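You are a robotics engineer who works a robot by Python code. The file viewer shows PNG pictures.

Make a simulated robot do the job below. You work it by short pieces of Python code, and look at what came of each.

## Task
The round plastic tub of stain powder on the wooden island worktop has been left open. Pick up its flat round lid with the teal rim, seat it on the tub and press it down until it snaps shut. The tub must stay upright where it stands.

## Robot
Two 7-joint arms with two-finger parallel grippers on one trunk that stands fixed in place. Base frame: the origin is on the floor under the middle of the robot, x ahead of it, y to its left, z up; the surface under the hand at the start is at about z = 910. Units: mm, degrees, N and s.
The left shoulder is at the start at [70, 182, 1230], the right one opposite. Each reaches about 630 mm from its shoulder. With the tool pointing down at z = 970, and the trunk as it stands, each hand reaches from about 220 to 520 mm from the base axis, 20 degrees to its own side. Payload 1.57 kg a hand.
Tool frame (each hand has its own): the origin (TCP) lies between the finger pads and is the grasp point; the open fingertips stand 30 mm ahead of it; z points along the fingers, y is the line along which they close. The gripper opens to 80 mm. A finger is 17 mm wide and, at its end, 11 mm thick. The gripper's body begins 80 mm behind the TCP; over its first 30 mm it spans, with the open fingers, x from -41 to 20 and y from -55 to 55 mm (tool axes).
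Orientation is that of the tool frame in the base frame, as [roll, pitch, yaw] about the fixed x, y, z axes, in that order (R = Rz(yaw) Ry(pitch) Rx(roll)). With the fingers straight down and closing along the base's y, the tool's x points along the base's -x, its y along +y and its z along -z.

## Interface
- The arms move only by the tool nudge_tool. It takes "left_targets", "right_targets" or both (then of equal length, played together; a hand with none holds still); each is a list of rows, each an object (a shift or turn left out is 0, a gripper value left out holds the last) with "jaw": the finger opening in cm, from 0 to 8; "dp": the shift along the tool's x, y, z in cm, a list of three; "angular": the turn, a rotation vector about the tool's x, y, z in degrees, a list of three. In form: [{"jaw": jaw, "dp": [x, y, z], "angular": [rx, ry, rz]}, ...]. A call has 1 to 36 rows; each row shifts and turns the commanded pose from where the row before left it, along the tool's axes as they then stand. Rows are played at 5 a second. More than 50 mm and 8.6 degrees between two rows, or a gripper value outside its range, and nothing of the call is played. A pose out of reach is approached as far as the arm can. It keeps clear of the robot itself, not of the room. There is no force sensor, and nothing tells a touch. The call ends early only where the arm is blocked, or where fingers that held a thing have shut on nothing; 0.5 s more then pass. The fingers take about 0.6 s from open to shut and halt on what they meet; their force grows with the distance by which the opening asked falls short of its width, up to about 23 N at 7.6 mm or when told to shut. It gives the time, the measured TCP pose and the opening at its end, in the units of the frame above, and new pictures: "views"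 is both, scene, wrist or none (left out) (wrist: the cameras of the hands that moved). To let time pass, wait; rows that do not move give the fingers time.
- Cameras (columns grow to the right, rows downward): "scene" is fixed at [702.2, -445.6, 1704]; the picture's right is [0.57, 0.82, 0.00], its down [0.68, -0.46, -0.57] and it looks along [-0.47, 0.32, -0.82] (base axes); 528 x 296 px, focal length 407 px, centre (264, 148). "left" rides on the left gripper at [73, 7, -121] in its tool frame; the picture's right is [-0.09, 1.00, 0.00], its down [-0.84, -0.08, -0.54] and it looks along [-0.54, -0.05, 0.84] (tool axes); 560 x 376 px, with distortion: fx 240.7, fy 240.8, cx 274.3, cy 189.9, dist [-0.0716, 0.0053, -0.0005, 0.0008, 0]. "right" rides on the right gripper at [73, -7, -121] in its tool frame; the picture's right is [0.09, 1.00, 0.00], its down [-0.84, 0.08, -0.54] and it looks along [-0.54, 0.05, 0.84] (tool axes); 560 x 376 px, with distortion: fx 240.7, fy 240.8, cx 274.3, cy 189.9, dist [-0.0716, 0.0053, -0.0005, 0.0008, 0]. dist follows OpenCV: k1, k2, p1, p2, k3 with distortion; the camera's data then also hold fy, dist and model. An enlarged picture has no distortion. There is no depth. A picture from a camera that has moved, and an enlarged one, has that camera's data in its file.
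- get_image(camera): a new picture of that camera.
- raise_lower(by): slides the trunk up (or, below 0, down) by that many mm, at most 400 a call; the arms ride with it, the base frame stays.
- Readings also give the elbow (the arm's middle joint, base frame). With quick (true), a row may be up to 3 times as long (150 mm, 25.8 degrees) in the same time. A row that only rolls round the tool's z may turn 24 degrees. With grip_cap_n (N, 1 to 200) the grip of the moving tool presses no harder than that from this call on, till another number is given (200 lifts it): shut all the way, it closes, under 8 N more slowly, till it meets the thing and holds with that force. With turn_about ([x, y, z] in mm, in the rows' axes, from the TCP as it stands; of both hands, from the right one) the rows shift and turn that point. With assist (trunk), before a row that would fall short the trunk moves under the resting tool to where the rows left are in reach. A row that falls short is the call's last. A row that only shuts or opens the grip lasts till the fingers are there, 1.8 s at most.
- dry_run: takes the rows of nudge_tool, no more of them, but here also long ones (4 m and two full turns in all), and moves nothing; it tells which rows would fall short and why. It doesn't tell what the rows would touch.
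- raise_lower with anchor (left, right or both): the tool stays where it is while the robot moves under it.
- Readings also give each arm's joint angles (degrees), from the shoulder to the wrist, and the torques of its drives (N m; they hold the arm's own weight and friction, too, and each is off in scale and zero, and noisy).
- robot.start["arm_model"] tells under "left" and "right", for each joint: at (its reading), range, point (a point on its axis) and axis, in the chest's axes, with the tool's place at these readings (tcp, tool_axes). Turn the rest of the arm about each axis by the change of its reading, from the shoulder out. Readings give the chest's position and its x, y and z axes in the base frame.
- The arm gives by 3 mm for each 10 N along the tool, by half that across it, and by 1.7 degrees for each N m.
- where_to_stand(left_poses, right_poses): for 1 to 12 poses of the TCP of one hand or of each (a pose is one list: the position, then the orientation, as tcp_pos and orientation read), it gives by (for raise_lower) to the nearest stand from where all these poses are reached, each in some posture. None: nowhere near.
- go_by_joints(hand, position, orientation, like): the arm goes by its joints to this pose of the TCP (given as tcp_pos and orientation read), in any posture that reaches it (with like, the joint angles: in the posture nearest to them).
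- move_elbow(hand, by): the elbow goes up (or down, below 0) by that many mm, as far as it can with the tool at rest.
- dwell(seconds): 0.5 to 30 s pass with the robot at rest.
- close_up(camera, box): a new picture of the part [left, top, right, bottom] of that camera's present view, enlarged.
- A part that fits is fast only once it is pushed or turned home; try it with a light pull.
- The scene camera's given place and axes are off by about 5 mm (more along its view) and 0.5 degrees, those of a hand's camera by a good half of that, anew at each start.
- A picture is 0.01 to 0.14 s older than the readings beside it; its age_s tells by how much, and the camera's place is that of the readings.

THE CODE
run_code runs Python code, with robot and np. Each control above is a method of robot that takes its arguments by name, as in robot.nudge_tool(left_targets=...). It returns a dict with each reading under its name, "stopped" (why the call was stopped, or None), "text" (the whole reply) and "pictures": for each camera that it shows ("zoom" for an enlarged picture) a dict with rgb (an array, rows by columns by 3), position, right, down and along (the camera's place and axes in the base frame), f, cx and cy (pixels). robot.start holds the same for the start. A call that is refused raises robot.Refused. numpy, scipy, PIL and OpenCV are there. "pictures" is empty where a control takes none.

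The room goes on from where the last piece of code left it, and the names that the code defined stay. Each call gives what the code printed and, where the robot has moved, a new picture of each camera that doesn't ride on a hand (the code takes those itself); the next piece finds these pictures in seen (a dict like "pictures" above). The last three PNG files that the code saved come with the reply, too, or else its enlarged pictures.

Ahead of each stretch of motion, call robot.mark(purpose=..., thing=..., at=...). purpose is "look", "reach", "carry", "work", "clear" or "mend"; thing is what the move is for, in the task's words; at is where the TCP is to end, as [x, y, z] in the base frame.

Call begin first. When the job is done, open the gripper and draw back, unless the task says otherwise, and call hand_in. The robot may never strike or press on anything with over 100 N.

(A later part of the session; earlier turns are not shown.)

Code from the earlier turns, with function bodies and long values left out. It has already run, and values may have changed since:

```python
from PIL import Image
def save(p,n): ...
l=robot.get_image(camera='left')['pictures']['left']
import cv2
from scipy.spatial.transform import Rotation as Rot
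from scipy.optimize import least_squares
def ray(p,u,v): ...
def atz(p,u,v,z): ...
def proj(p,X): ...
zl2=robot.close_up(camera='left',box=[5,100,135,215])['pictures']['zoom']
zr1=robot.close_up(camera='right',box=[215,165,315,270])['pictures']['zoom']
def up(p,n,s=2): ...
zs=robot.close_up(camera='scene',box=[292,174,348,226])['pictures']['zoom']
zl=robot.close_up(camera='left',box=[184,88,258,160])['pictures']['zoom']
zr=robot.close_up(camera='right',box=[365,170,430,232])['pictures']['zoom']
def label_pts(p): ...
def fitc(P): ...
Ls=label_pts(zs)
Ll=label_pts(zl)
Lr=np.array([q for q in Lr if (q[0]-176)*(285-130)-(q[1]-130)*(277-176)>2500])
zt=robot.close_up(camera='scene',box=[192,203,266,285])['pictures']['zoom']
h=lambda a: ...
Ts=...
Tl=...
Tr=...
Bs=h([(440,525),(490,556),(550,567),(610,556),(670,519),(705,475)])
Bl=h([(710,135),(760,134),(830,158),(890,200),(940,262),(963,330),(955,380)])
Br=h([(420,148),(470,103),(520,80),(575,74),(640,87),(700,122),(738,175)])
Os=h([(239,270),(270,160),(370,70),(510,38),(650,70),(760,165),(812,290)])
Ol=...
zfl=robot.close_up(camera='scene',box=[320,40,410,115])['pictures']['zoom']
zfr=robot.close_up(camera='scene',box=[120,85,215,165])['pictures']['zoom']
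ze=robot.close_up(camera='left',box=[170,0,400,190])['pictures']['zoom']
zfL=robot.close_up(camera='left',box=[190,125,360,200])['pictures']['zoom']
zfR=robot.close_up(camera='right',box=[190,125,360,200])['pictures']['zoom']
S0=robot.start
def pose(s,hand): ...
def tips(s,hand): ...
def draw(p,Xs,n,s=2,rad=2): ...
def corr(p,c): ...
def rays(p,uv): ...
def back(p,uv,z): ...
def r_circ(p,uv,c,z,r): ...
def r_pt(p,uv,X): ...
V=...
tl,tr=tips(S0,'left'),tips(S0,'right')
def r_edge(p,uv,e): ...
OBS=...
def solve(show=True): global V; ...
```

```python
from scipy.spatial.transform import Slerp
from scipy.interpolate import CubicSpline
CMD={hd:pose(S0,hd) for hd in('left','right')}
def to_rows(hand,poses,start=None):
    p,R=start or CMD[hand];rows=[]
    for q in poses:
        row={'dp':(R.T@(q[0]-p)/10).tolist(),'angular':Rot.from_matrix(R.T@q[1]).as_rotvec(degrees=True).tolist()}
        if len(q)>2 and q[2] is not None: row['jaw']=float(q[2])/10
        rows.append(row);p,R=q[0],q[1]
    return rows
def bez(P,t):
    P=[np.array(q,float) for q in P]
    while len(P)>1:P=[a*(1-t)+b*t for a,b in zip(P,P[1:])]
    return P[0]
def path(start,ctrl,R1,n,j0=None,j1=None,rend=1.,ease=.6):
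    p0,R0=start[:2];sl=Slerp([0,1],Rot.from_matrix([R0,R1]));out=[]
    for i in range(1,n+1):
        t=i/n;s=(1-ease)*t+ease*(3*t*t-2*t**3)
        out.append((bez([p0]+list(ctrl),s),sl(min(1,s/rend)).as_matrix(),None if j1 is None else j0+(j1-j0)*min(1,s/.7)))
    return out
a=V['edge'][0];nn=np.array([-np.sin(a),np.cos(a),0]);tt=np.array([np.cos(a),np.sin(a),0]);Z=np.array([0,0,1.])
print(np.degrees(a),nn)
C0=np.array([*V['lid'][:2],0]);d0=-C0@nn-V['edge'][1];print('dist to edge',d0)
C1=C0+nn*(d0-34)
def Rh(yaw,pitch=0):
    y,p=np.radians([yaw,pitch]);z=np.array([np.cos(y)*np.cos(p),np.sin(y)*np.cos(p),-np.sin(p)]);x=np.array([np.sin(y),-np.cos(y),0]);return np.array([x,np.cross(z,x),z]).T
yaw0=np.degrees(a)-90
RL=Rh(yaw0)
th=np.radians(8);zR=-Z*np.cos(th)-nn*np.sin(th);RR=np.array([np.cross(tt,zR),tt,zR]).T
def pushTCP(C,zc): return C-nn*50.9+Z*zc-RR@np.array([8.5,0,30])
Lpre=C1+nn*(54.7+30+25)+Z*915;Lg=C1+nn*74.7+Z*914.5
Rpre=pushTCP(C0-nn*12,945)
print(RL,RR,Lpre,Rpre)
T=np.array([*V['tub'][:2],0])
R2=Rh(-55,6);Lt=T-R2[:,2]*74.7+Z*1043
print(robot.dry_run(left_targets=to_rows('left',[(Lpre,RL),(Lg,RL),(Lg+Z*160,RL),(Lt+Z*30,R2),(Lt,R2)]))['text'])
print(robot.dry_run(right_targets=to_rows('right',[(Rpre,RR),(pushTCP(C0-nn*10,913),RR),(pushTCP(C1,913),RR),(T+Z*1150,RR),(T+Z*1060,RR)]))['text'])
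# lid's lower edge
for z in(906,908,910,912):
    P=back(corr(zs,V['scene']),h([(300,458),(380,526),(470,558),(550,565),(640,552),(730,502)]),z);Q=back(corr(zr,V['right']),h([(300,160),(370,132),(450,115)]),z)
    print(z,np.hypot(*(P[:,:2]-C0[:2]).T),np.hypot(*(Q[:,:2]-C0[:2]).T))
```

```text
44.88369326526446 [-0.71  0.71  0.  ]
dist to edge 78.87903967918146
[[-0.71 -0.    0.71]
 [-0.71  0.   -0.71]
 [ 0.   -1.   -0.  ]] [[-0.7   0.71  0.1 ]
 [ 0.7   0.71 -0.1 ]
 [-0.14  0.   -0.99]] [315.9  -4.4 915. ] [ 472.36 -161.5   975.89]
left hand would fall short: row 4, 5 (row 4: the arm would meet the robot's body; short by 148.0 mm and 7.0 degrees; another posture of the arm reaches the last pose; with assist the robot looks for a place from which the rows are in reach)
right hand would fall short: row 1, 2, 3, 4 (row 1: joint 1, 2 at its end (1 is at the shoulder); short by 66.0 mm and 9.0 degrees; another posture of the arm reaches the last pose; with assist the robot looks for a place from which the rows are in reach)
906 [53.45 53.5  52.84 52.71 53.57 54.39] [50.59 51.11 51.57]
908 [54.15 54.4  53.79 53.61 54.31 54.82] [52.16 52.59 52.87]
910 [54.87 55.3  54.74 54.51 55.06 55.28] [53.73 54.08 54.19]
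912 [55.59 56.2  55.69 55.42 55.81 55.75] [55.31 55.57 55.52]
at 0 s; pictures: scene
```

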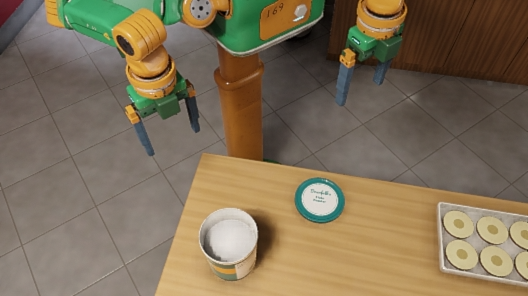

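```python
AM=S0['arm_model']
def fk(hand,q,ch=None):
    m=AM[hand];R=np.eye(3);t=np.zeros(3);pts=[]
    for i in range(7):
        p=np.array(m['point'][i]);ax=np.array(m['axis'][i]);pts.append(R@p+t)
        Ri=cv2.Rodrigues(ax/np.linalg.norm(ax)*np.radians(q[i]-m['at'][i]))[0]
        t=t+R@(p-Ri@p);R=R@Ri
    c=np.array(S0['chest position'])+Z*(ch or 0);A=np.array(S0['chest axes']).T
    return c+A@(R@m['tcp']+t),A@R@np.array(m['tool_axes']).T,c+np.array(pts)@A.T
for hd in AM:print(fk(hd,AM[hd]['at'])[0])
def ik(hand,p,R,q0,ch=0,w=.02):
    lo,hi=np.array(AM[hand]['range']).T
    def f(q):
        a,b,_=fk(hand,q,ch);return np.r_[a-p,200*cv2.Rodrigues(b.T@R)[0].ravel(),w*(q-q0)]
    s=least_squares(f,np.clip(q0,lo+.1,hi-.1),bounds=(lo,hi),max_nfev=60);return s.x,np.linalg.norm(s.fun[:6])
def P6(p,R):return [*map(float,p),*map(float,Rot.from_matrix(R).as_euler('xyz',degrees=True))]
rng=np.random.default_rng(0)
def allik(hand,p,R,ch=0,n=14):
    lo,hi=np.array(AM[hand]['range']).T;o=[]
    for i in range(n):
        q,e=ik(hand,p,R,rng.uniform(lo,hi) if i else np.array(AM[hand]['at']),ch)
        if e<1:o.append(np.r_[q,fk(hand,q,ch)[2][3]])
    return np.round(np.array(sorted(o,key=lambda r:r[0])))
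print(robot.where_to_stand(left_poses=[P6(Lpre,RL),P6(Lg,RL),P6(Lt+Z*30,R2),P6(Lt,R2)],right_poses=[P6(Rpre,RR),P6(pushTCP(C0-nn*10,913),RR),P6(pushTCP(C1,913),RR),P6(T+Z*1060,RR)])['text'])
for ch in(0,-100):
    print('ch',ch)
    print('Lg\n',allik('left',Lg,RL,ch));print('Lt\n',allik('left',Lt,R2,ch))
    print('Rpush\n',allik('right',pushTCP(C0-nn*10,913),RR,ch));print('Rpress\n',allik('right',T+Z*1060,RR,ch))
```

```text
[ 377.32  -18.5  1192.38]
[ 249.46 -339.18 1146.81]
by: -100.0
ch 0
Lg
 [[ -17.   -1.  -16.   83.  -59.   36.  137.   25.  173. 1016.]
 [ -10.   14.  -36.   83.  164.  -25.  -70.   49.  222. 1016.]
 [  -4.   21.  -50.   83. -164.  -25.  -94.   71.  243. 1020.]
 [  -3.   21.  -51.   83. -161.  -25.  -96.   73.  245. 1020.]
 [  -1.   23.  -54.   83. -155.  -26. -101.   78.  249. 1022.]
 [  14.   29.  -78.   83. -119.  -37. -122.  121.  267. 1035.]
 [  20.   29.  -89.   83. -109.  -43. -127.  140.  269. 1042.]
 [  26.   29.  -97.   83. -102.  -48. -129.  156.  268. 1048.]
 [  31.   28. -105.   83.  -96.  -53. -130.  169.  265. 1054.]
 [  53.   14. -144.   83.  111.   79.   54.  230.  221. 1086.]]
Lt
 [[  33.  -23.  -65.   62.  -27.  -17.  138.  184.   77. 1074.]
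 [  34.  -23.  -66.   61.  -27.  -17.  139.  184.   77. 1075.]
 [  34.  -23.  -66.   61.  -27.  -17.  139.  184.   77. 1075.]
 [  67.  -22. -111.   61.  -32.  -37. -154.  245.   80. 1146.]
 [  69.  -23. -114.   61.  150.   38.   29.  247.   77. 1153.]]
Rpush
 [[  53.    5.  -24.   57.   15. -102.   61.  257. -191. 1117.]
 [  60.   14.  -48.   57. -141.   96. -108.  265. -220. 1137.]
 [  67.   18.  -64.   57.   54.  -90.   78.  270. -232. 1155.]
 [  76.   21.  -85.   57.   71.  -82.   82.  276. -239. 1181.]
 [  85.   20. -105.   57.   87.  -73.   84.  281. -237. 1207.]
 [  86.   20. -107.   57.  -92.   72.  -96.  281. -236. 1209.]]
Rpress
 [[ -48.  143.   17.   71.  132.  -61.   50.  217. -310. 1332.]
 [ -47.  147.   10.   71.  141.  -58.   46.  221. -298. 1340.]
 [  94.  -12.   86.   71.   90.   88.  166.  287. -158. 1247.]
 [  95.  -12.   88.   71.   88.   87.  166.  287. -158. 1251.]
 [ 104.   55. -103.   71.   91.  -87.   60.  209. -350. 1260.]
 [ 107.   55. -108.   71.   94.  -85.   60.  208. -349. 1266.]
 [ 112.   54. -116.   71.  -82.   82. -120.  208. -347. 1276.]
 [ 114.   -7.  120.   71.   59.   67.  172.  274. -173. 1310.]
 [ 114.   -7.  121.   71.   59.   67.  172.  274. -173. 1310.]
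 [ 122.   49. -136.   71.  110.  -74.   58.  209. -337. 1299.]
 [ 127.    5.  147.   71.   25.   54. -172.  255. -212. 1345.]
 [ 127.   45. -147.   71.  -62.   69. -125.  211. -329. 1313.]]
ch -100
Lg
 [[ -29.  -23.   -1.  118.   71.  -54.   -3.   -7.   95.  943.]
 [ -29.  -23.   -1.  118.   71.  -54.   -3.   -7.   95.  943.]
 [ -28.  -15.   -7.  118.   73.  -46.    1.   -9.  122.  935.]
 [ -13.   23.  -37.  118.   52.   -4.   47.   40.  253.  925.]
 [ -12.   24.  -38.  118.   36.   -3.   65.   43.  257.  926.]
 [ -12.   24.  -39.  118. -149.    3. -110.   44.  258.  926.]
 [ -10.   26.  -41.  118.  -28.   -3.  130.   51.  264.  928.]
 [  -6.   30.  -47.  118.  113.    7.   -8.   64.  276.  932.]
 [  35.   41.  -96.  118.  106.   43.   21.  169.  309.  983.]
 [  37.   41.  -99.  118.  -73.  -45. -158.  175.  309.  986.]
 [  39.   41. -101.  118.  107.   47.   22.  179.  308.  988.]]
Lt
 [[  47.  -23.  -65.   78.   -4.  -38.  127.  218.   77. 1006.]
 [  52.  -21.  -69.   78.   -4.  -39.  135.  229.   83. 1016.]
 [  90.  -20. -106.   78.   -5.  -42. -163.  268.   88. 1125.]
 [ 100.  -23. -115.   78.   -4.  -43. -148.  261.   77. 1155.]
 [ 100.  -23. -115.   78.   -4.  -43. -148.  261.   77. 1155.]]
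Rpush
 [[  68.  -23.   30.   62.  133.  111. -151.  267. -108. 1071.]
 [  68.  -23.   30.   62.  -47. -111.   29.  267. -108. 1071.]
 [  70.   12.  -37.   62.   36. -115.   70.  279. -214. 1073.]
 [  70.   12.  -37.   62.   36. -115.   70.  279. -214. 1073.]
 [  70.   12.  -37.   62. -144.  115. -110.  279. -214. 1073.]
 [  90.   23.  -83.   62. -102.   95.  -97.  279. -247. 1132.]
 [  92.   23.  -88.   62.   83.  -92.   83.  279. -248. 1140.]]
Rpress
 [[ -45.  141.   36.   57.  -57.   87. -132.  208. -310. 1244.]
 [ -41.  147.   21.   57.  137.  -82.   43.  208. -295. 1259.]
 [ -41.  147.   21.   57.  -43.   82. -137.  208. -295. 1259.]
 [ 109.   48.  -84.   57.  -97.  109. -127.  224. -329. 1186.]
 [ 113.   -7.   91.   57. -107.  -95.   -7.  272. -179. 1215.]
 [ 114.   -7.   95.   57. -111.  -94.   -6.  270. -179. 1219.]
 [ 119.   47. -104.   57.  -85.  102. -127.  216. -328. 1205.]
 [ 126.   -3.  119.   57. -134.  -83.    1.  254. -190. 1250.]
 [ 134.    4.  141.   57.   23.   76. -169.  237. -211. 1270.]]
at 0 s; pictures: scene
```

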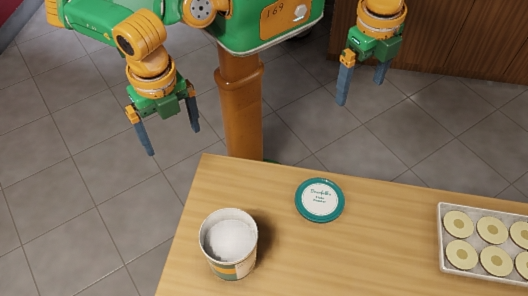

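```python
for yw in(-60,-65,-70,-75,-80,-90):
    R2=Rh(yw,6);Lt=T-R2[:,2]*74.7+Z*1043
    print(yw,robot.dry_run(left_targets=to_rows('left',[(Lpre,RL),(Lg,RL),(Lg+Z*50,RL),((Lg+Lt)/2*[1,1,0]+Z*1070+[15,0,0],Rh((yw-45)/2,3)),(Lt+Z*30,R2),(Lt,R2)]))['text'])
for yw in(-65,-75):
    R2=Rh(yw,6);Lt=T-R2[:,2]*74.7+Z*1043
    print(allik('left',Lt,R2,0))
q0=np.array(AM['right']['at'])
for zc in (945,980):
    Rp=pushTCP(C0-nn*12,zc)
    q1,e=ik('right',Rp,RR,np.array([80,25,-85,60,75,-82,82.]));print(q1,e)
    for s in np.linspace(0,1,11):
        p,R,pts=fk('right',q0+(q1-q0)*s);tip=p+R[:,2]*30
        print(round(s,1),tip,R[:,2],'dist tub',round(np.hypot(*(tip-T)[:2])),pts[3])
```

```text
-60 left hand would fall short: row 5, 6 (row 5: the arm would meet the robot's body; short by 104.0 mm and 6.0 degrees; another posture of the arm reaches the last pose; with assist the robot looks for a place from which the rows are in reach)
-65 left hand would fall short: row 5, 6 (row 5: the arm would meet the robot's body; short by 18.0 mm and 2.0 degrees; another posture of the arm reaches the last pose; with assist the robot looks for a place from which the rows are in reach)
-70 every row is in reach
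-75 every row is in reach
-80 left hand would fall short: row 6 (row 6: the arm would meet the robot's body; short by 6.0 mm and 0.0 degrees; the last pose is in reach with the trunk moved by -150.0 mm; with assist the robot looks for a place from which the rows are in reach)
-90 left hand would fall short: row 5, 6 (row 5: joint 2, 5 at its end (1 is at the shoulder); short by 22.0 mm and 4.0 degrees; no clear posture reaches the last pose from here; with assist the robot looks for a place from which the rows are in reach)
[[  34.  -23.  -51.   57.   56.  -15.   48.  189.   80. 1077.]
 [  34.  -23.  -51.   57.   56.  -15.   48.  189.   80. 1077.]
 [  34.  -23.  -51.   57.   56.  -15.   48.  189.   80. 1077.]
 [  34.  -23.  -51.   57.   56.  -15.   47.  189.   80. 1077.]
 [  42.  -18.  -66.   57. -142.    7.  -97.  212.   93. 1088.]
 [  43.  -18.  -67.   57.   36.   -7.   86.  212.   94. 1088.]
 [  43.  -18.  -67.   57. -145.    7.  -92.  213.   94. 1089.]
 [  44.  -17.  -70.   57.   25.   -6.  101.  216.   96. 1091.]
 [  63.  -16. -100.   57.  -56.  -16. -143.  249.  100. 1134.]]
[[  46.  -23.  -51.   40.  107.  -26.    4.  220.   80. 1106.]
 [  46.  -23.  -51.   40.  107.  -25.    4.  220.   80. 1107.]
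 [  51.  -20.  -65.   40.  129.  -20.   -3.  230.   87. 1114.]
 [  53.  -19.  -70.   39.  -41.   19.  172.  233.   89. 1117.]
 [  58.  -18.  -81.   40.  -16.   17.  159.  241.   91. 1126.]
 [  76.  -23. -129.   40. -100.  -28.  -66.  255.   80. 1171.]]
[ 81.19  22.14 -86.15  59.29  74.76 -85.24  82.8 ] 9.06184149748135e-05
0.0 [ 249.49 -339.21 1116.81] [ 0. -0. -1.] dist tub 180 [  57.2  -386.27 1311.82]
0.1 [ 271.25 -339.15 1091.43] [ 0.04  0.12 -0.99] dist tub 158 [  66.67 -396.82 1279.03]
0.2 [ 293.89 -332.11 1063.14] [ 0.06  0.22 -0.97] dist tub 136 [  82.68 -401.17 1248.01]
0.3 [ 316.99 -317.42 1033.92] [ 0.06  0.3  -0.95] dist tub 115 [ 104.32 -399.27 1220.62]
0.4 [ 339.74 -295.88 1005.89] [ 0.04  0.34 -0.94] dist tub 100 [ 130.27 -391.25 1198.39]
0.5 [ 361.42 -269.62  980.83] [ 0.01  0.35 -0.94] dist tub 98 [ 158.86 -377.44 1182.41]
0.6 [ 381.84 -241.67  960.1 ] [-0.02  0.33 -0.94] dist tub 109 [ 188.23 -358.37 1173.31]
0.7 [ 401.71 -215.22  944.74] [-0.04  0.27 -0.96] dist tub 128 [ 216.48 -334.69 1171.15]
0.8 [ 422.63 -192.93  935.97] [-0.04  0.17 -0.98] dist tub 147 [ 241.85 -307.21 1175.5 ]
0.9 [ 446.63 -176.14  935.58] [ 0.01  0.05 -1.  ] dist tub 165 [ 262.77 -276.78 1185.48]
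1.0 [ 475.31 -164.46  946.18] [ 0.1  -0.1  -0.99] dist tub 181 [ 278.06 -244.31 1199.84]
[ 85.62  22.89 -84.67  61.05  76.77 -90.24  82.93] 0.0009470522574460818
0.0 [ 249.49 -339.21 1116.81] [ 0. -0. -1.] dist tub 180 [  57.2  -386.27 1311.82]
0.1 [ 270.11 -338.72 1093.46] [ 0.04  0.12 -0.99] dist tub 159 [  66.14 -396.75 1279.3 ]
0.2 [ 292.17 -331.14 1067.77] [ 0.06  0.22 -0.97] dist tub 138 [  82.03 -401.15 1248.78]
0.3 [ 315.23 -316.03 1041.78] [ 0.06  0.3  -0.95] dist tub 117 [ 103.93 -399.4  1222.22]
0.4 [ 338.45 -294.3  1017.51] [ 0.04  0.34 -0.94] dist tub 102 [ 130.38 -391.64 1201.22]
0.5 [ 360.95 -268.08  996.59] [ 0.01  0.36 -0.93] dist tub 99 [ 159.58 -378.17 1186.91]
0.6 [ 382.34 -240.31  980.14] [-0.02  0.34 -0.94] dist tub 110 [ 189.53 -359.49 1179.88]
0.7 [ 403.08 -214.09  969.02] [-0.04  0.28 -0.96] dist tub 129 [ 218.2  -336.25 1180.12]
0.8 [ 424.43 -192.03  964.24] [-0.03  0.18 -0.98] dist tub 148 [ 243.69 -309.21 1187.09]
0.9 [ 448.07 -175.53  967.47] [ 0.01  0.05 -1.  ] dist tub 165 [ 264.38 -279.19 1199.76]
1.0 [ 475.31 -164.46  981.18] [ 0.1  -0.1  -0.99] dist tub 181 [ 279.02 -247.09 1216.7 ]
at 0 s; pictures: scene
```

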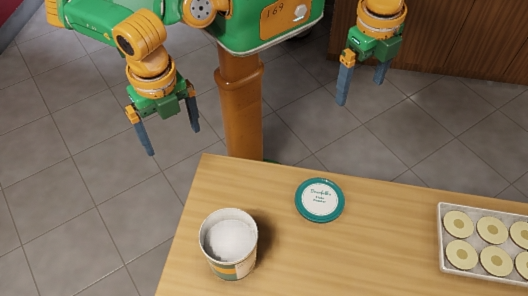

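```python
def dry(hand,poses,dz=0):
    return robot.dry_run(**{hand+'_targets':to_rows(hand,[(q[0]-Z*dz,)+tuple(q[1:]) for q in poses])})['text'][:230]
Rmid=Slerp([0,1],Rot.from_matrix([CMD['right'][1],RR]))(.5).as_matrix()
for dz in(0,-60,-100):
  for via in([300,-200,1060],[260,-180,1100],[280,-230,990],[330,-220,1130]):
    v=np.array(via,float)+Z*dz*.5
    print(dz,via,dry('right',[(v,Rmid),(Rpre,RR),(pushTCP(C0-nn*10,913),RR),(pushTCP(C1,913),RR)],dz))
for dz in(-60,-100,-140):
  for yw in(-55,-62,-70):
    R2=Rh(yw,8);Lt=T-R2[:,2]*74.7+Z*1043
    print(dz,yw,dry('left',[(Lpre,RL),(Lg,RL),(Lg+Z*50,RL),((Lg+Lt)/2*[1,1,0]+Z*1070+[15,0,0],Rh((yw-45)/2,3)),(Lt+Z*30,R2),(Lt,R2)],dz))
```

```text
0 [300, -200, 1060] right hand would fall short: row 2, 3, 4 (row 2: joint 1, 2 at its end (1 is at the shoulder); short by 73.0 mm and 9.0 degrees; another posture of the arm reaches the last pose; with assist the robot looks for a place from which 
0 [260, -180, 1100] right hand would fall short: row 2, 3, 4 (row 2: joint 1, 2 at its end (1 is at the shoulder); short by 80.0 mm and 8.0 degrees; another posture of the arm reaches the last pose; with assist the robot looks for a place from which 
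0 [280, -230, 990] right hand would fall short: row 2, 3, 4 (row 2: joint 1, 2 at its end (1 is at the shoulder); short by 78.0 mm and 9.0 degrees; another posture of the arm reaches the last pose; with assist the robot looks for a place from which 
0 [330, -220, 1130] right hand would fall short: row 2, 3, 4 (row 2: joint 1, 2 at its end (1 is at the shoulder); short by 74.0 mm and 8.0 degrees; another posture of the arm reaches the last pose; with assist the robot looks for a place from which 
-60 [300, -200, 1060] right hand would fall short: row 2, 3, 4 (row 2: joint 1, 2 at its end (1 is at the shoulder); short by 53.0 mm and 7.0 degrees; another posture of the arm reaches the last pose; with assist the robot looks for a place from which 
-60 [260, -180, 1100] right hand would fall short: row 2, 3, 4 (row 2: joint 1, 2 at its end (1 is at the shoulder); short by 59.0 mm and 6.0 degrees; another posture of the arm reaches the last pose; with assist the robot looks for a place from which 
-60 [280, -230, 990] right hand would fall short: row 2, 3, 4 (row 2: joint 1, 2 at its end (1 is at the shoulder); short by 54.0 mm and 6.0 degrees; another posture of the arm reaches the last pose; with assist the robot looks for a place from which 
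-60 [330, -220, 1130] right hand would fall short: row 2, 3, 4 (row 2: joint 1, 2 at its end (1 is at the shoulder); short by 55.0 mm and 7.0 degrees; another posture of the arm reaches the last pose; with assist the robot looks for a place from which 
-100 [300, -200, 1060] right hand would fall short: row 2, 3, 4 (row 2: joint 1, 2 at its end (1 is at the shoulder); short by 48.0 mm and 6.0 degrees; another posture of the arm reaches the last pose; with assist the robot looks for a place from which 
-100 [260, -180, 1100] right hand would fall short: row 2, 3, 4 (row 2: joint 1, 2 at its end (1 is at the shoulder); short by 53.0 mm and 6.0 degrees; another posture of the arm reaches the last pose; with assist the robot looks for a place from which 
-100 [280, -230, 990] right hand would fall short: row 2, 3, 4 (row 2: joint 1, 2 at its end (1 is at the shoulder); short by 47.0 mm and 6.0 degrees; another posture of the arm reaches the last pose; with assist the robot looks for a place from which 
-100 [330, -220, 1130] right hand would fall short: row 2, 3, 4 (row 2: joint 1, 2 at its end (1 is at the shoulder); short by 49.0 mm and 6.0 degrees; another posture of the arm reaches the last pose; with assist the robot looks for a place from which 
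-60 -55 left hand would fall short: row 4, 5, 6 (row 4: the arm would meet the robot's body; short by 43.0 mm and 1.0 degrees; another posture of the arm reaches the last pose; with assist the robot looks for a place from which the rows a
-60 -62 left hand would fall short: row 4, 5, 6 (row 4: the arm would meet the robot's body; short by 9.0 mm and 0.0 degrees; another posture of the arm reaches the last pose; with assist the robot looks for a place from which the rows ar
-60 -70 every row is in reach
-100 -55 left hand would fall short: row 4, 5, 6 (row 4: the arm would meet the robot's body; short by 70.0 mm and 2.0 degrees; another posture of the arm reaches the last pose; with assist the robot looks for a place from which the rows a
-100 -62 left hand would fall short: row 4, 5, 6 (row 4: the arm would meet the robot's body; short by 41.0 mm and 2.0 degrees; another posture of the arm reaches the last pose; with assist the robot looks for a place from which the rows a
-100 -70 every row is in reach
-140 -55 left hand would fall short: row 1, 2, 3, 4, 5, 6 (row 1: joint 4 at its end (1 is at the shoulder); short by 55.0 mm and 36.0 degrees; another posture of the arm reaches the last pose; with assist the robot looks for a place from 
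-140 -62 left hand would fall short: row 1, 2, 3, 4, 5, 6 (row 1: joint 4 at its end (1 is at the shoulder); short by 55.0 mm and 36.0 degrees; another posture of the arm reaches the last pose; with assist the robot looks for a place from 
-140 -70 left hand would fall short: row 1, 2, 3 (row 1: joint 4 at its end (1 is at the shoulder); short by 55.0 mm and 36.0 degrees; another posture of the arm reaches the last pose; with assist the robot looks for a place from which the
at 0 s; pictures: scene
```

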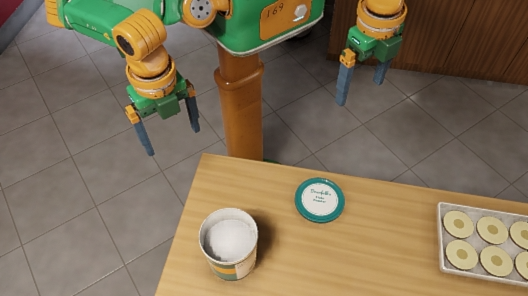

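```python
def brief(s):
    for hd in('left','right'):print(hd,s[hd+'_tcp_pos'],s[hd+'_orientation'],s[hd+'_width'],'q',s[hd+'_joint angles'],'tau',s[hd+'_joint torques'],'elbow',s[hd+'_elbow'])
    print('t',s['time'],'stopped',s['stopped'],s['chest position'])
def go(left=None,right=None,**kw):
    global S
    a={}
    if left:a['left_targets']=to_rows('left',left)
    if right:a['right_targets']=to_rows('right',right)
    S=robot.nudge_tool(**a,**kw)
    for hd,P in(('left',left),('right',right)):
        if P:
            CMD[hd]=(np.array(P[-1][0]),P[-1][1]);p,R=pose(S,hd)
            print(hd,'err',p-CMD[hd][0],Rot.from_matrix(R@CMD[hd][1].T).as_rotvec(degrees=True))
    brief(S);return S
PL=path(CMD['left'],[[325,0,1060],Lpre],RL,18,80,36)
R2=Rh(-72,8);Lt=T-R2[:,2]*74.7+Z*1043
t=dry('left',PL+[(Lg,RL),(Lg+Z*50,RL),((Lg+Lt)/2*[1,1,0]+Z*1070+[15,0,0],Rh(-60,3)),(Lt+Z*30,R2),(Lt,R2)]);print(t)
if t.startswith('every'):
    robot.mark(purpose='reach',thing='lid',at=Lpre.tolist())
    go(left=PL,views='wrist');save(S['pictures']['left'],'a.png')
Rv=np.array([455,-165,1070.])
q1,e=ik('right',Rv,RR,np.array([88,28,-85,68,78,-92,82.]));print(q1,e)
for s in np.linspace(0,1,11):
    p,R,pts=fk('right',q0+(q1-q0)*s);F=np.array([p+R@[x,y,30] for x in(-9,9) for y in(-52,52)])
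    print(round(s,1),p,'min z',F[:,2].min().round(),'dist tub',np.hypot(*(F-T)[:,:2].T).min().round())
```

```text
every row is in reach
left err [-2.4  1.6 -0.9] [-0.07 -0.07  0.12]
left [313.5, -2.8, 914.1] [-89.9, 0.0, -135.0] 36.1 q [-8.1, 28.9, -51.9, 88.8, -156.3, -29.5, -100.1] tau [1.71, 0.2, 0.88, 3.27, -0.08, -0.77, -0.02] elbow [52.7, 270.8, 1030.7]
right [251.8, -340.9, 1147.2] [179.8, -0.2, -179.9] 79.9 q [23.7, 111.6, -5.0, 112.4, 116.3, -100.0, 19.2] tau [2.19, 4.22, 2.72, -1.26, -0.05, -0.04, 0.0] elbow [61.0, -385.1, 1310.3]
t 5.0 stopped None [1.4, -1.5, 1231.8]
[ 93.32  27.31 -82.64  69.99  81.65 -98.99  86.67] 0.001229201077912393
0.0 [ 249.46 -339.18 1146.81] min z 1117.0 dist tub 179.0
0.1 [ 265.19 -340.72 1126.67] min z 1091.0 dist tub 155.0
0.2 [ 283.94 -334.71 1105.22] min z 1065.0 dist tub 133.0
0.3 [ 305.19 -321.13 1084.71] min z 1041.0 dist tub 117.0
0.4 [ 327.86 -301.03 1067.09] min z 1022.0 dist tub 111.0
0.5 [ 350.71 -276.28 1053.68] min z 1008.0 dist tub 103.0
0.6 [ 372.79 -249.37 1045.2 ] min z 1002.0 dist tub 97.0
0.7 [ 393.76 -222.89 1041.99] min z 1001.0 dist tub 101.0
0.8 [ 413.96 -199.14 1044.41] min z 1007.0 dist tub 110.0
0.9 [ 434.16 -179.68 1053.26] min z 1021.0 dist tub 119.0
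1.0 [ 455. -165. 1070.] min z 1039.0 dist tub 129.0
at 5 s; pictures: scene, a.png
```

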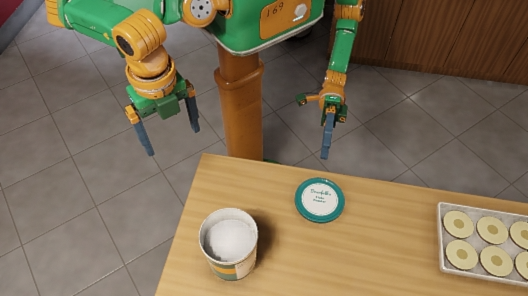

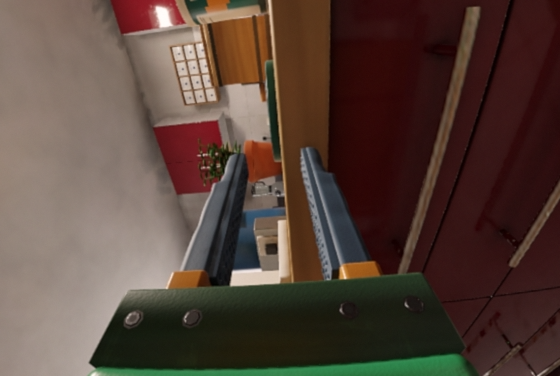

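```python
zq=robot.close_up(camera='left',box=[220,50,330,170])['pictures']['zoom']
def circ(c,z,r,n=72):
    t=np.linspace(0,2*np.pi,n,endpoint=False);return np.c_[c[0]+r*np.cos(t),c[1]+r*np.sin(t),np.full(n,z)]
draw(corr(zq,V['left']),[circ(C0,910.5,54.7),circ(C0,919.5,54.7)],'a.png',rad=1)
robot.mark(purpose='reach',thing='lid',at=pushTCP(C0-nn*8,913).tolist())
pp=P6(Rv,RR)
S=robot.go_by_joints(hand='right',position=pp[:3],orientation=pp[3:],like=q1.tolist());brief(S)
CMD['right']=(Rv,RR)
w=robot.get_image(camera='right');save(w['pictures']['right'],'b.png');print(w['text'][:600])
```

```text
left [312.8, -2.8, 915.3] [-89.9, 0.0, -135.0] 36.1 q [-8.6, 29.2, -51.6, 89.9, -156.1, -29.0, -100.6] tau [1.79, -0.1, 0.78, 3.14, -0.09, -0.79, -0.04] elbow [53.9, 274.7, 1029.8]
right [455.2, -164.8, 1069.1] [-179.8, 7.9, 135.0] 79.9 q [92.4, 27.6, -80.1, 71.1, 80.3, -100.9, 87.0] tau [8.15, -0.31, 2.93, -0.09, -0.14, -0.11, 0.01] elbow [272.9, -265.8, 1241.6]
t 8.4 stopped None [2.8, -0.3, 1227.7]
taken
at 8 s; pictures: scene, a.png, b.png
```

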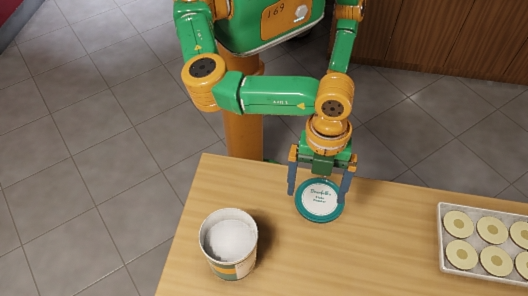

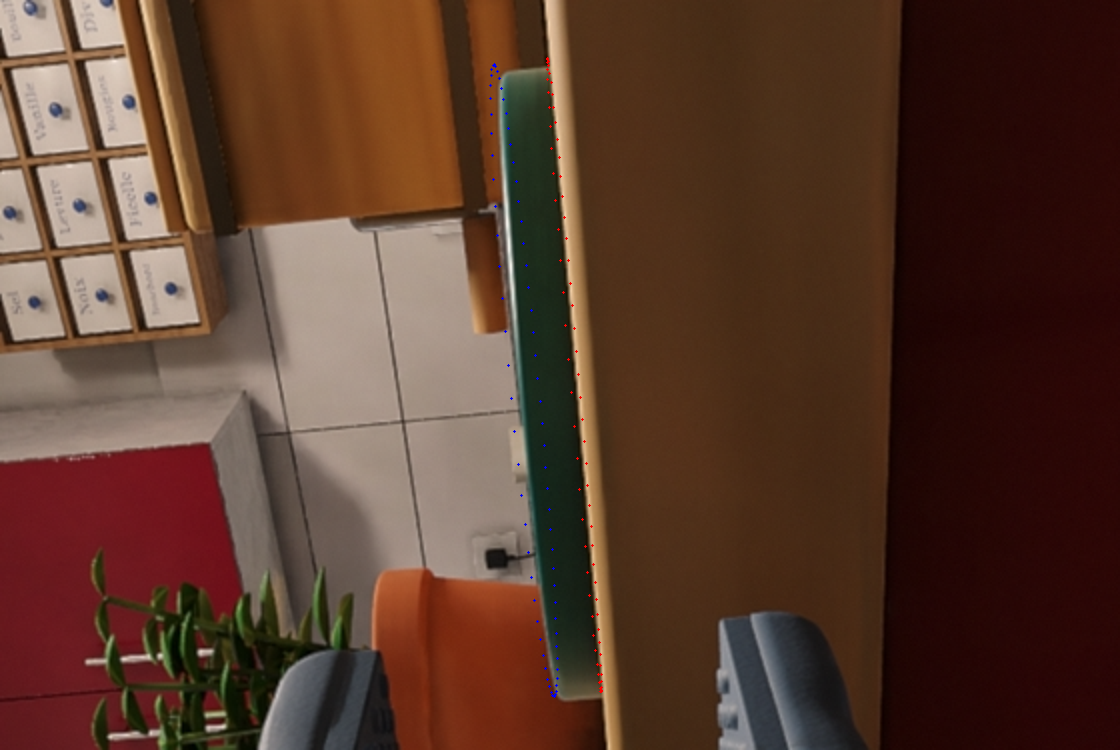

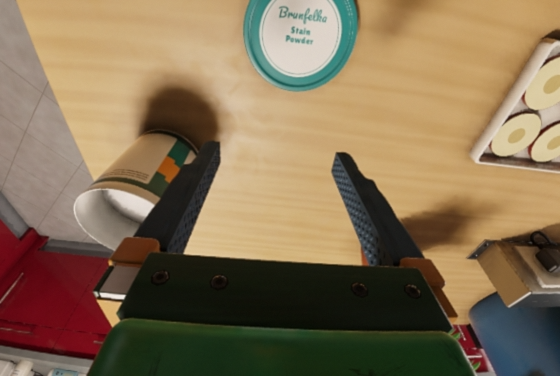

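```python
zr2=robot.close_up(camera='right',box=[230,0,370,100])['pictures']['zoom']
zr3=robot.close_up(camera='right',box=[65,125,205,255])['pictures']['zoom']
Lr2=label_pts(zr2);Lr2=Lr2[Lr2[:,1]>4]
print(np.array(fitc(back(corr(zr2,V['right']),Lr2,918))))
draw(corr(zr2,V['right']),[circ(C0,918,38.8),circ(C0,917.5,54.7)],'a.png',rad=1)
draw(corr(zr3,V['right']),[circ(T,1034.1,51.9)],'b.png',rad=1)
A=pushTCP(C0-nn*9,913.5)
PR=path(CMD['right'],[A+Z*45,A],RR,9,80,40,ease=1)
PR2=path(PR[-1],[pushTCP(C1,913.5)],RR,9)
print(dry('right',PR+PR2))
```

```text
[ 429.1  -117.02   34.9     6.33]
every row is in reach
at 8 s; pictures: scene, a.png, b.png
```

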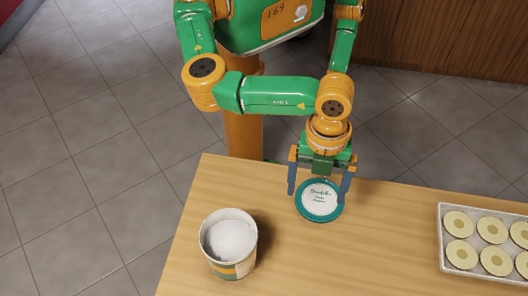

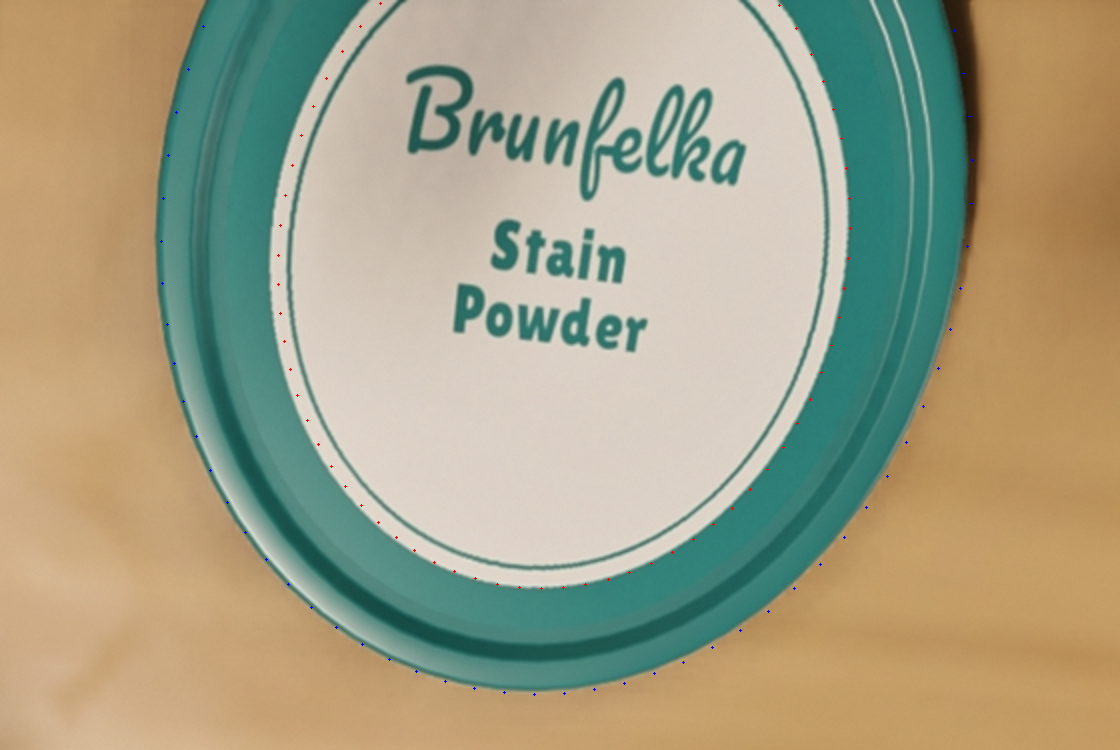

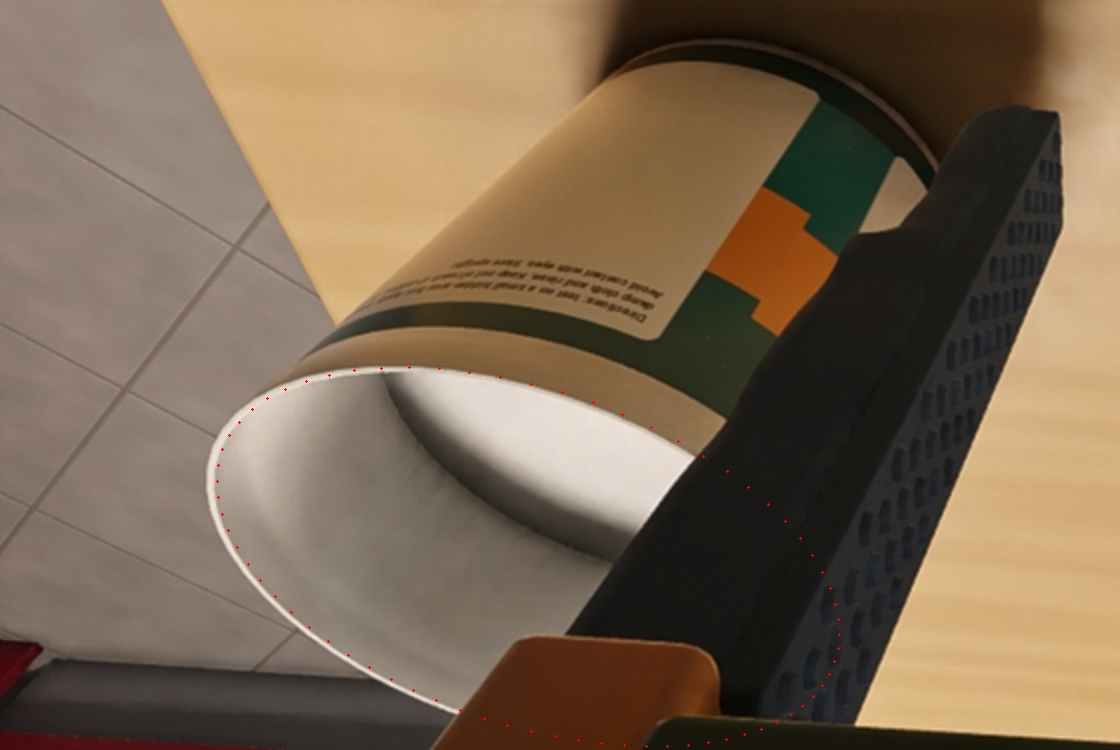

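```python
A=pushTCP(C0-nn*9,915)
PR=path(CMD['right'],[A+Z*45,A],RR,9,80,40,ease=1)
go(right=PR)
p,R=pose(S,'right');e=p-A
if abs(e[2])<2 and np.linalg.norm(e)<4 and not S['stopped']:
    B=pushTCP(C1,913.5-e[2])
    robot.mark(purpose='work',thing='lid',at=B.tolist())
    go(right=path(CMD['right'],[A*[1,1,0]+Z*B[2]+nn*10,B-nn*15,B],RR,9),views='wrist')
zq=robot.close_up(camera='left',box=[210,70,340,200])['pictures']['zoom']
draw(corr(zq,V['left']),[circ(C1,910.5,54.7),circ(C1,918.7,54.7),tips(S,'left')],'a.png',rad=1)
zs2=robot.close_up(camera='scene',box=[280,135,365,225])['pictures']['zoom']
draw(corr(zs2,V['scene']),[circ(C1,918,38.8),tips(S,'right'),tips(S,'left')],'b.png',rad=1)
```

```text
right err [ 0.96  1.08 -0.49] [-0.28  0.14 -0.13]
left [312.8, -2.6, 915.2] [-89.9, 0.0, -135.0] 36.1 q [-8.6, 29.2, -51.6, 89.9, -156.1, -29.0, -100.6] tau [1.98, 0.06, 0.8, 3.18, -0.08, -0.82, -0.02] elbow [53.9, 274.7, 1029.8]
right [471.2, -158.3, 945.4] [-179.7, 8.1, 134.8] 40.3 q [76.2, 21.3, -84.0, 58.6, 70.5, -83.3, 83.2] tau [7.49, 0.67, 2.61, 0.59, -0.24, 0.08, -0.03] elbow [276.6, -241.0, 1180.2]
t 10.6 stopped None [3.0, -0.0, 1227.7]
right err [ 0.28 -0.7  -0.28] [-0.28  0.14 -0.13]
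left [312.8, -2.5, 915.2] [-89.9, 0.0, -135.0] 36.1 q [-8.4, 29.1, -51.8, 89.2, -156.2, -29.4, -100.4] tau [1.62, 0.3, 0.87, 3.21, -0.09, -0.8, -0.03] elbow [57.8, 271.1, 1029.8]
right [432.5, -121.9, 944.6] [-179.7, 8.1, 134.8] 40.3 q [75.1, 23.1, -86.2, 76.2, 69.1, -86.1, 99.0] tau [7.32, -0.43, 2.99, 0.25, -0.08, -0.1, -0.05] elbow [273.9, -247.3, 1178.2]
t 12.7 stopped None [1.7, -0.5, 1232.0]
at 13 s; pictures: scene, a.png, b.png
```

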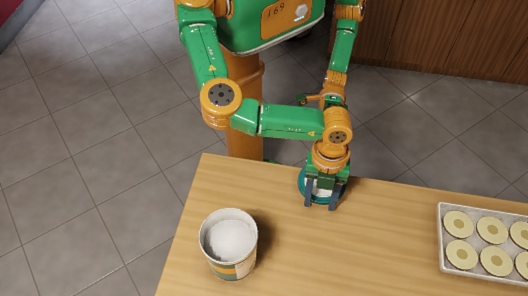

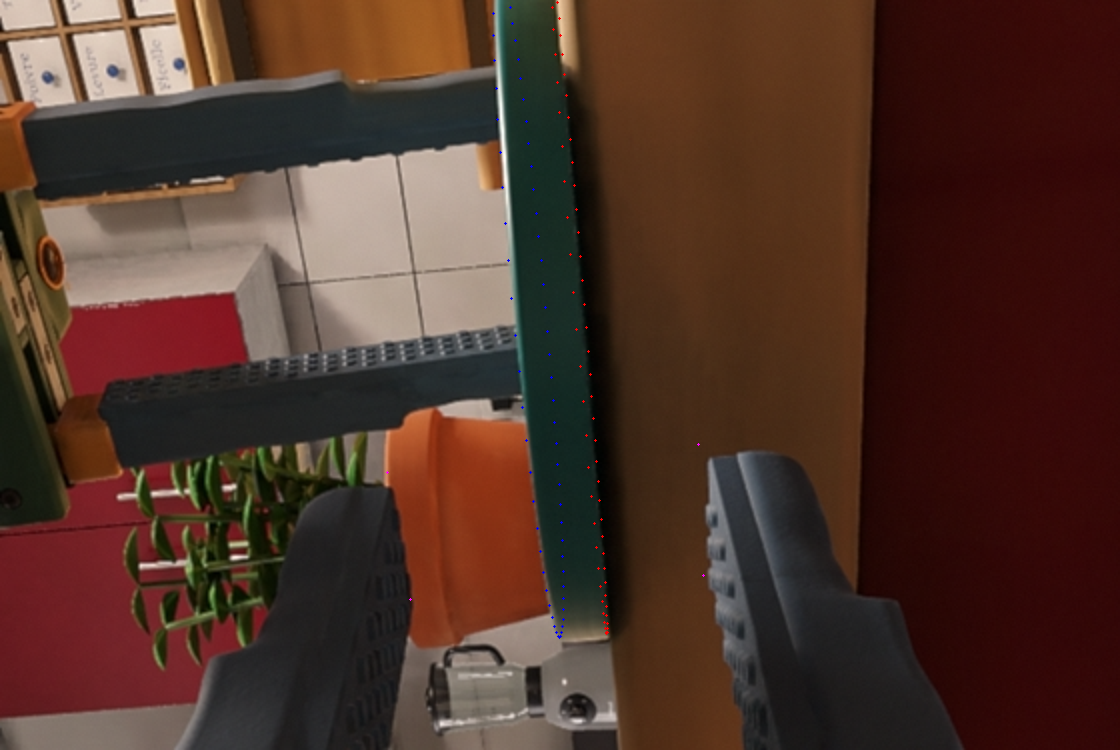

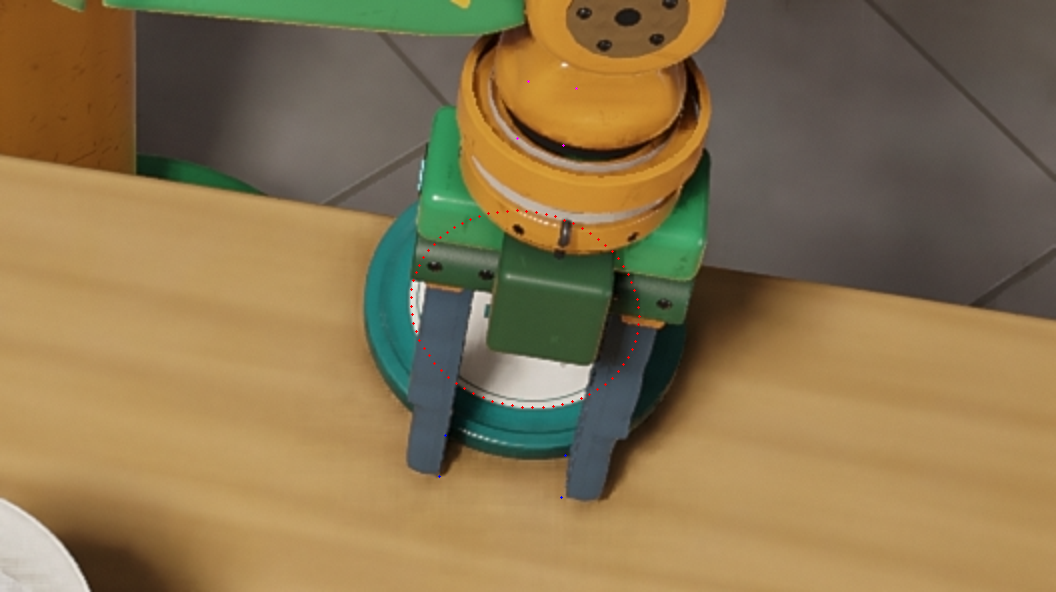

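```python
def camtool(s,hd,p):
    a,R=pose(s,hd);return R.T@(p['position']-a),R.T@p['along'],R.T@p['right']
print(camtool(S0,'left',zfL));print(camtool(S,'left',zq))
print(camtool(S0,'right',zfR));print(camtool(S,'right',S['pictures']['right']))
print(camtool(S0,'left',l))
zf2=robot.close_up(camera='left',box=[190,125,360,200])['pictures']['zoom']
draw(corr(zf2,V['left']),[tips(S,'left')],'a.png');print(camtool(S,'left',zf2))
save(S['pictures']['right'],'b.png')
print(S['text'])
```

```text
(array([  74.29,    6.03, -121.4 ]), array([-0.54, -0.05,  0.84]), array([-0.09,  1.  , -0.  ]))
(array([  72.34,    6.69, -121.14]), array([-0.54, -0.05,  0.84]), array([-0.09,  1.  , -0.  ]))
(array([  72.53,   -4.76, -120.06]), array([-0.54,  0.05,  0.84]), array([0.09, 1.  , 0.  ]))
(array([  73.33,   -6.33, -121.92]), array([-0.54,  0.05,  0.84]), array([ 0.09,  1.  , -0.  ]))
(array([  74.29,    6.03, -121.4 ]), array([-0.54, -0.05,  0.84]), array([-0.09,  1.  , -0.  ]))
(array([  72.34,    6.69, -121.14]), array([-0.54, -0.05,  0.84]), array([-0.09,  1.  , -0.  ]))
time: 12.7
left_tcp_pos: [312.8, -2.5, 915.2]
left_orientation: [-89.9, 0.0, -135.0]
left_width: 36.1
left_joint angles: [-8.4, 29.1, -51.8, 89.2, -156.2, -29.4, -100.4]
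left_joint torques: [1.62, 0.3, 0.87, 3.21, -0.09, -0.8, -0.03]
left_elbow: [57.8, 271.1, 1029.8]
right_tcp_pos: [432.5, -121.9, 944.6]
right_orientation: [-179.7, 8.1, 134.8]
right_width: 40.3
right_joint angles: [75.1, 23.1, -86.2, 76.2, 69.1, -86.1, 99.0]
right_joint torques: [7.32, -0.43, 2.99, 0.25, -0.08, -0.1, -0.05]
right_elbow: [273.9, -247.3, 1178.2]
right joints allow a turn about the tool's z of: [120.0, -270.0]
trunk travel left (down, up): [-868.0, 72.0]
chest position: [1.7, -0.5, 1232.0]
chest axes: [[1.0, 0.0, -0.0021], [0.0, 1.0, 0.0], [0.0021, 0.0, 1.0]]
at 13 s; pictures: a.png, b.png
```

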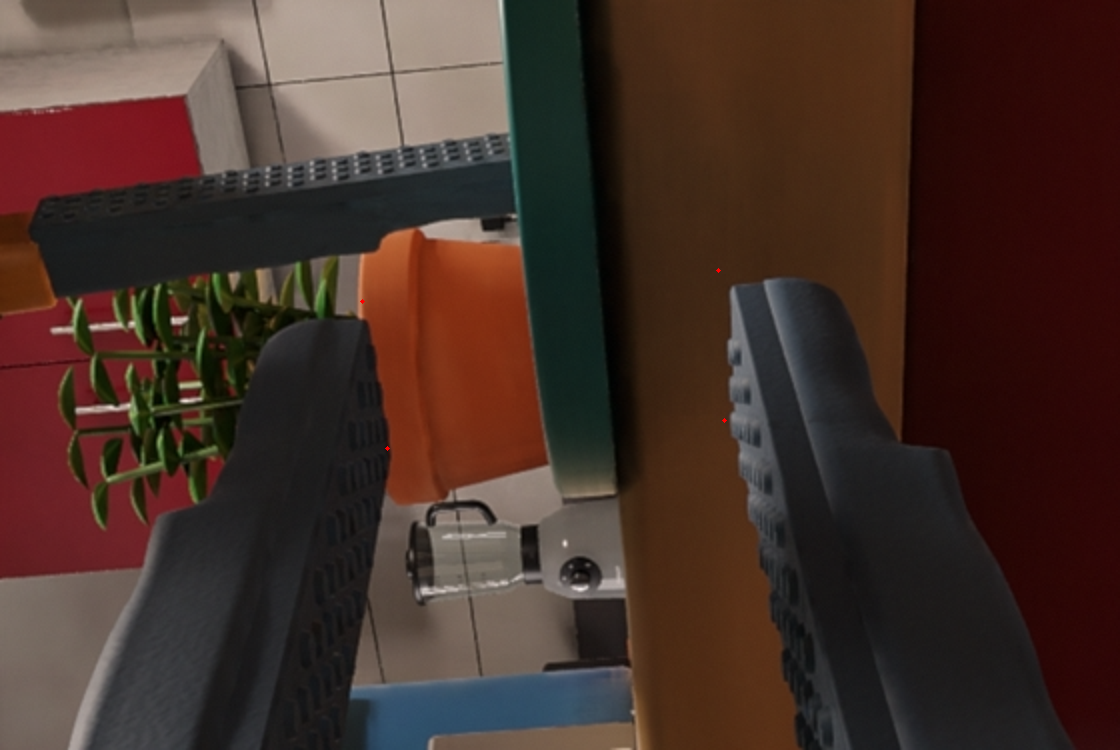

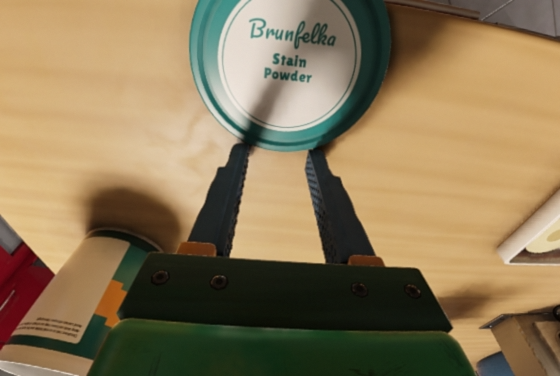

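```python
Lg=C1+nn*73.5+Z*914.8
robot.mark(purpose='reach',thing='lid',at=Lg.tolist())
go(left=path(CMD['left'],[Lg],RL,5,36,26))
p,R=pose(S,'left');print('lid in tool',R.T@(C1+Z*914.6-p))
zq=robot.close_up(camera='left',box=[210,60,340,200])['pictures']['zoom']
draw(corr(zq,V['left']),[circ(C1,910.5,54.7),circ(C1,918.7,54.7),tips(S,'left')],'a.png',rad=1);print(camtool(S,'left',zq))
```

```text
left err [-2.54  1.15  0.6 ] [-0.21  0.07  0.02]
left [338.9, -28.9, 915.4] [-89.9, -0.2, -135.1] 26.9 q [1.0, 25.0, -59.4, 84.1, -144.0, -28.3, -108.7] tau [2.17, -0.83, 1.04, 3.02, -0.16, -0.8, -0.06] elbow [85.1, 255.3, 1026.4]
right [432.8, -122.1, 944.6] [-179.7, 8.1, 134.8] 40.3 q [75.0, 23.1, -86.2, 76.2, 69.2, -86.1, 98.9] tau [7.44, -0.11, 2.92, 0.56, -0.18, -0.03, 0.0] elbow [270.9, -246.7, 1178.1]
t 14.7 stopped None [2.0, -0.7, 1232.1]
lid in tool [-0.97  0.93 76.11]
(array([  72.67,    6.24, -121.86]), array([-0.54, -0.05,  0.84]), array([-0.09,  1.  , -0.  ]))
at 15 s; pictures: scene, a.png
```

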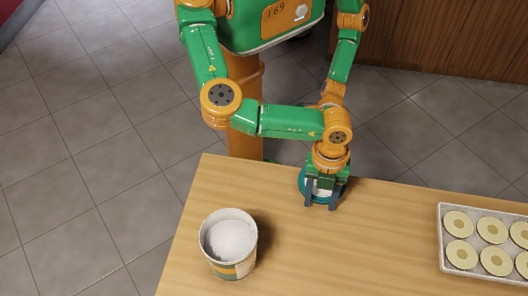

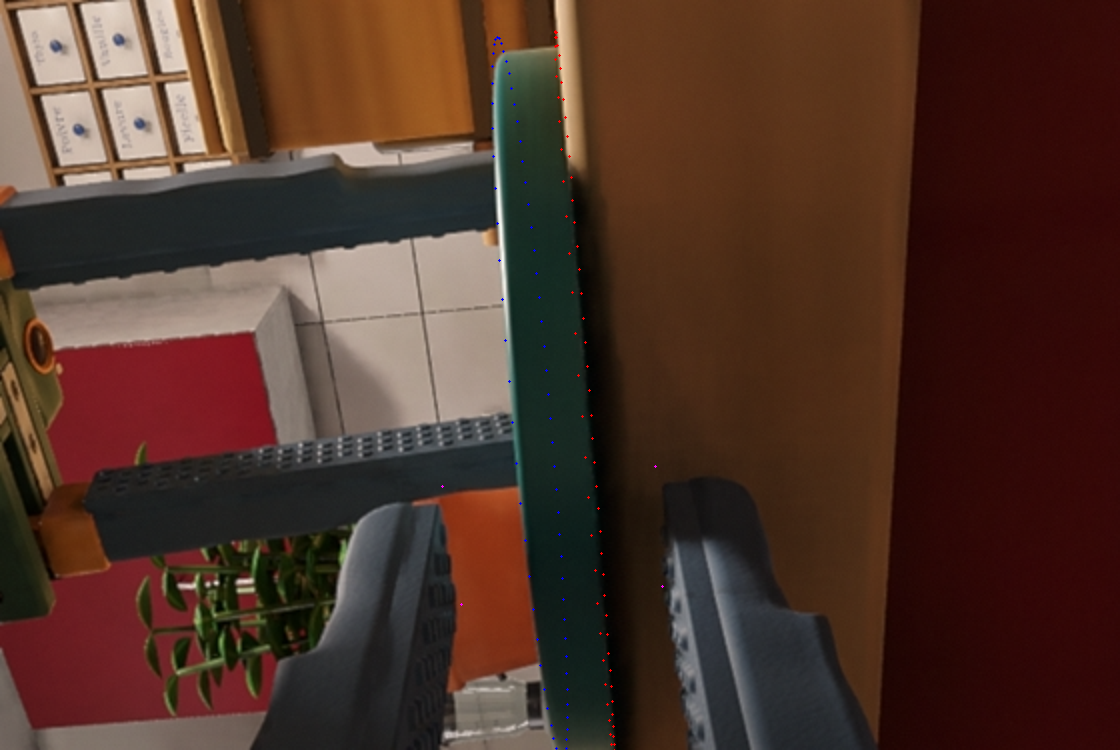

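```python
Lg2=Lg-nn*1.5
go(left=[(Lg2,RL,20),(Lg2,RL,0)],grip_cap_n=13)
zq=robot.close_up(camera='left',box=[210,60,340,230])['pictures']['zoom']
draw(corr(zq,V['left']),[circ(C1,910.5,54.7),circ(C1,918.7,54.7),tips(S,'left')],'a.png',rad=1);print(camtool(S,'left',zq))
zg0=zq;Sg=S
```

```text
left err [-3.8   0.12  0.4 ] [-0.07  0.07  0.02]
left [338.7, -31.0, 915.2] [-90.0, -0.1, -135.1] 8.7 q [1.2, 24.5, -59.3, 83.8, -143.9, -28.0, -109.0] tau [2.67, -0.81, 0.83, 2.73, -0.16, -0.69, -0.04] elbow [86.3, 253.7, 1022.0]
right [432.8, -122.1, 944.6] [-179.7, 8.1, 134.8] 40.3 q [75.0, 23.1, -86.2, 76.2, 69.2, -86.1, 98.9] tau [7.55, -0.02, 2.88, 0.62, -0.18, -0.07, 0.04] elbow [270.9, -246.7, 1178.1]
t 16.0 stopped None [1.9, -0.7, 1232.1]
(array([  72.47,    7.83, -121.92]), array([-0.54, -0.05,  0.84]), array([-0.09,  1.  ,  0.  ]))
at 16 s; pictures: scene, a.png
```

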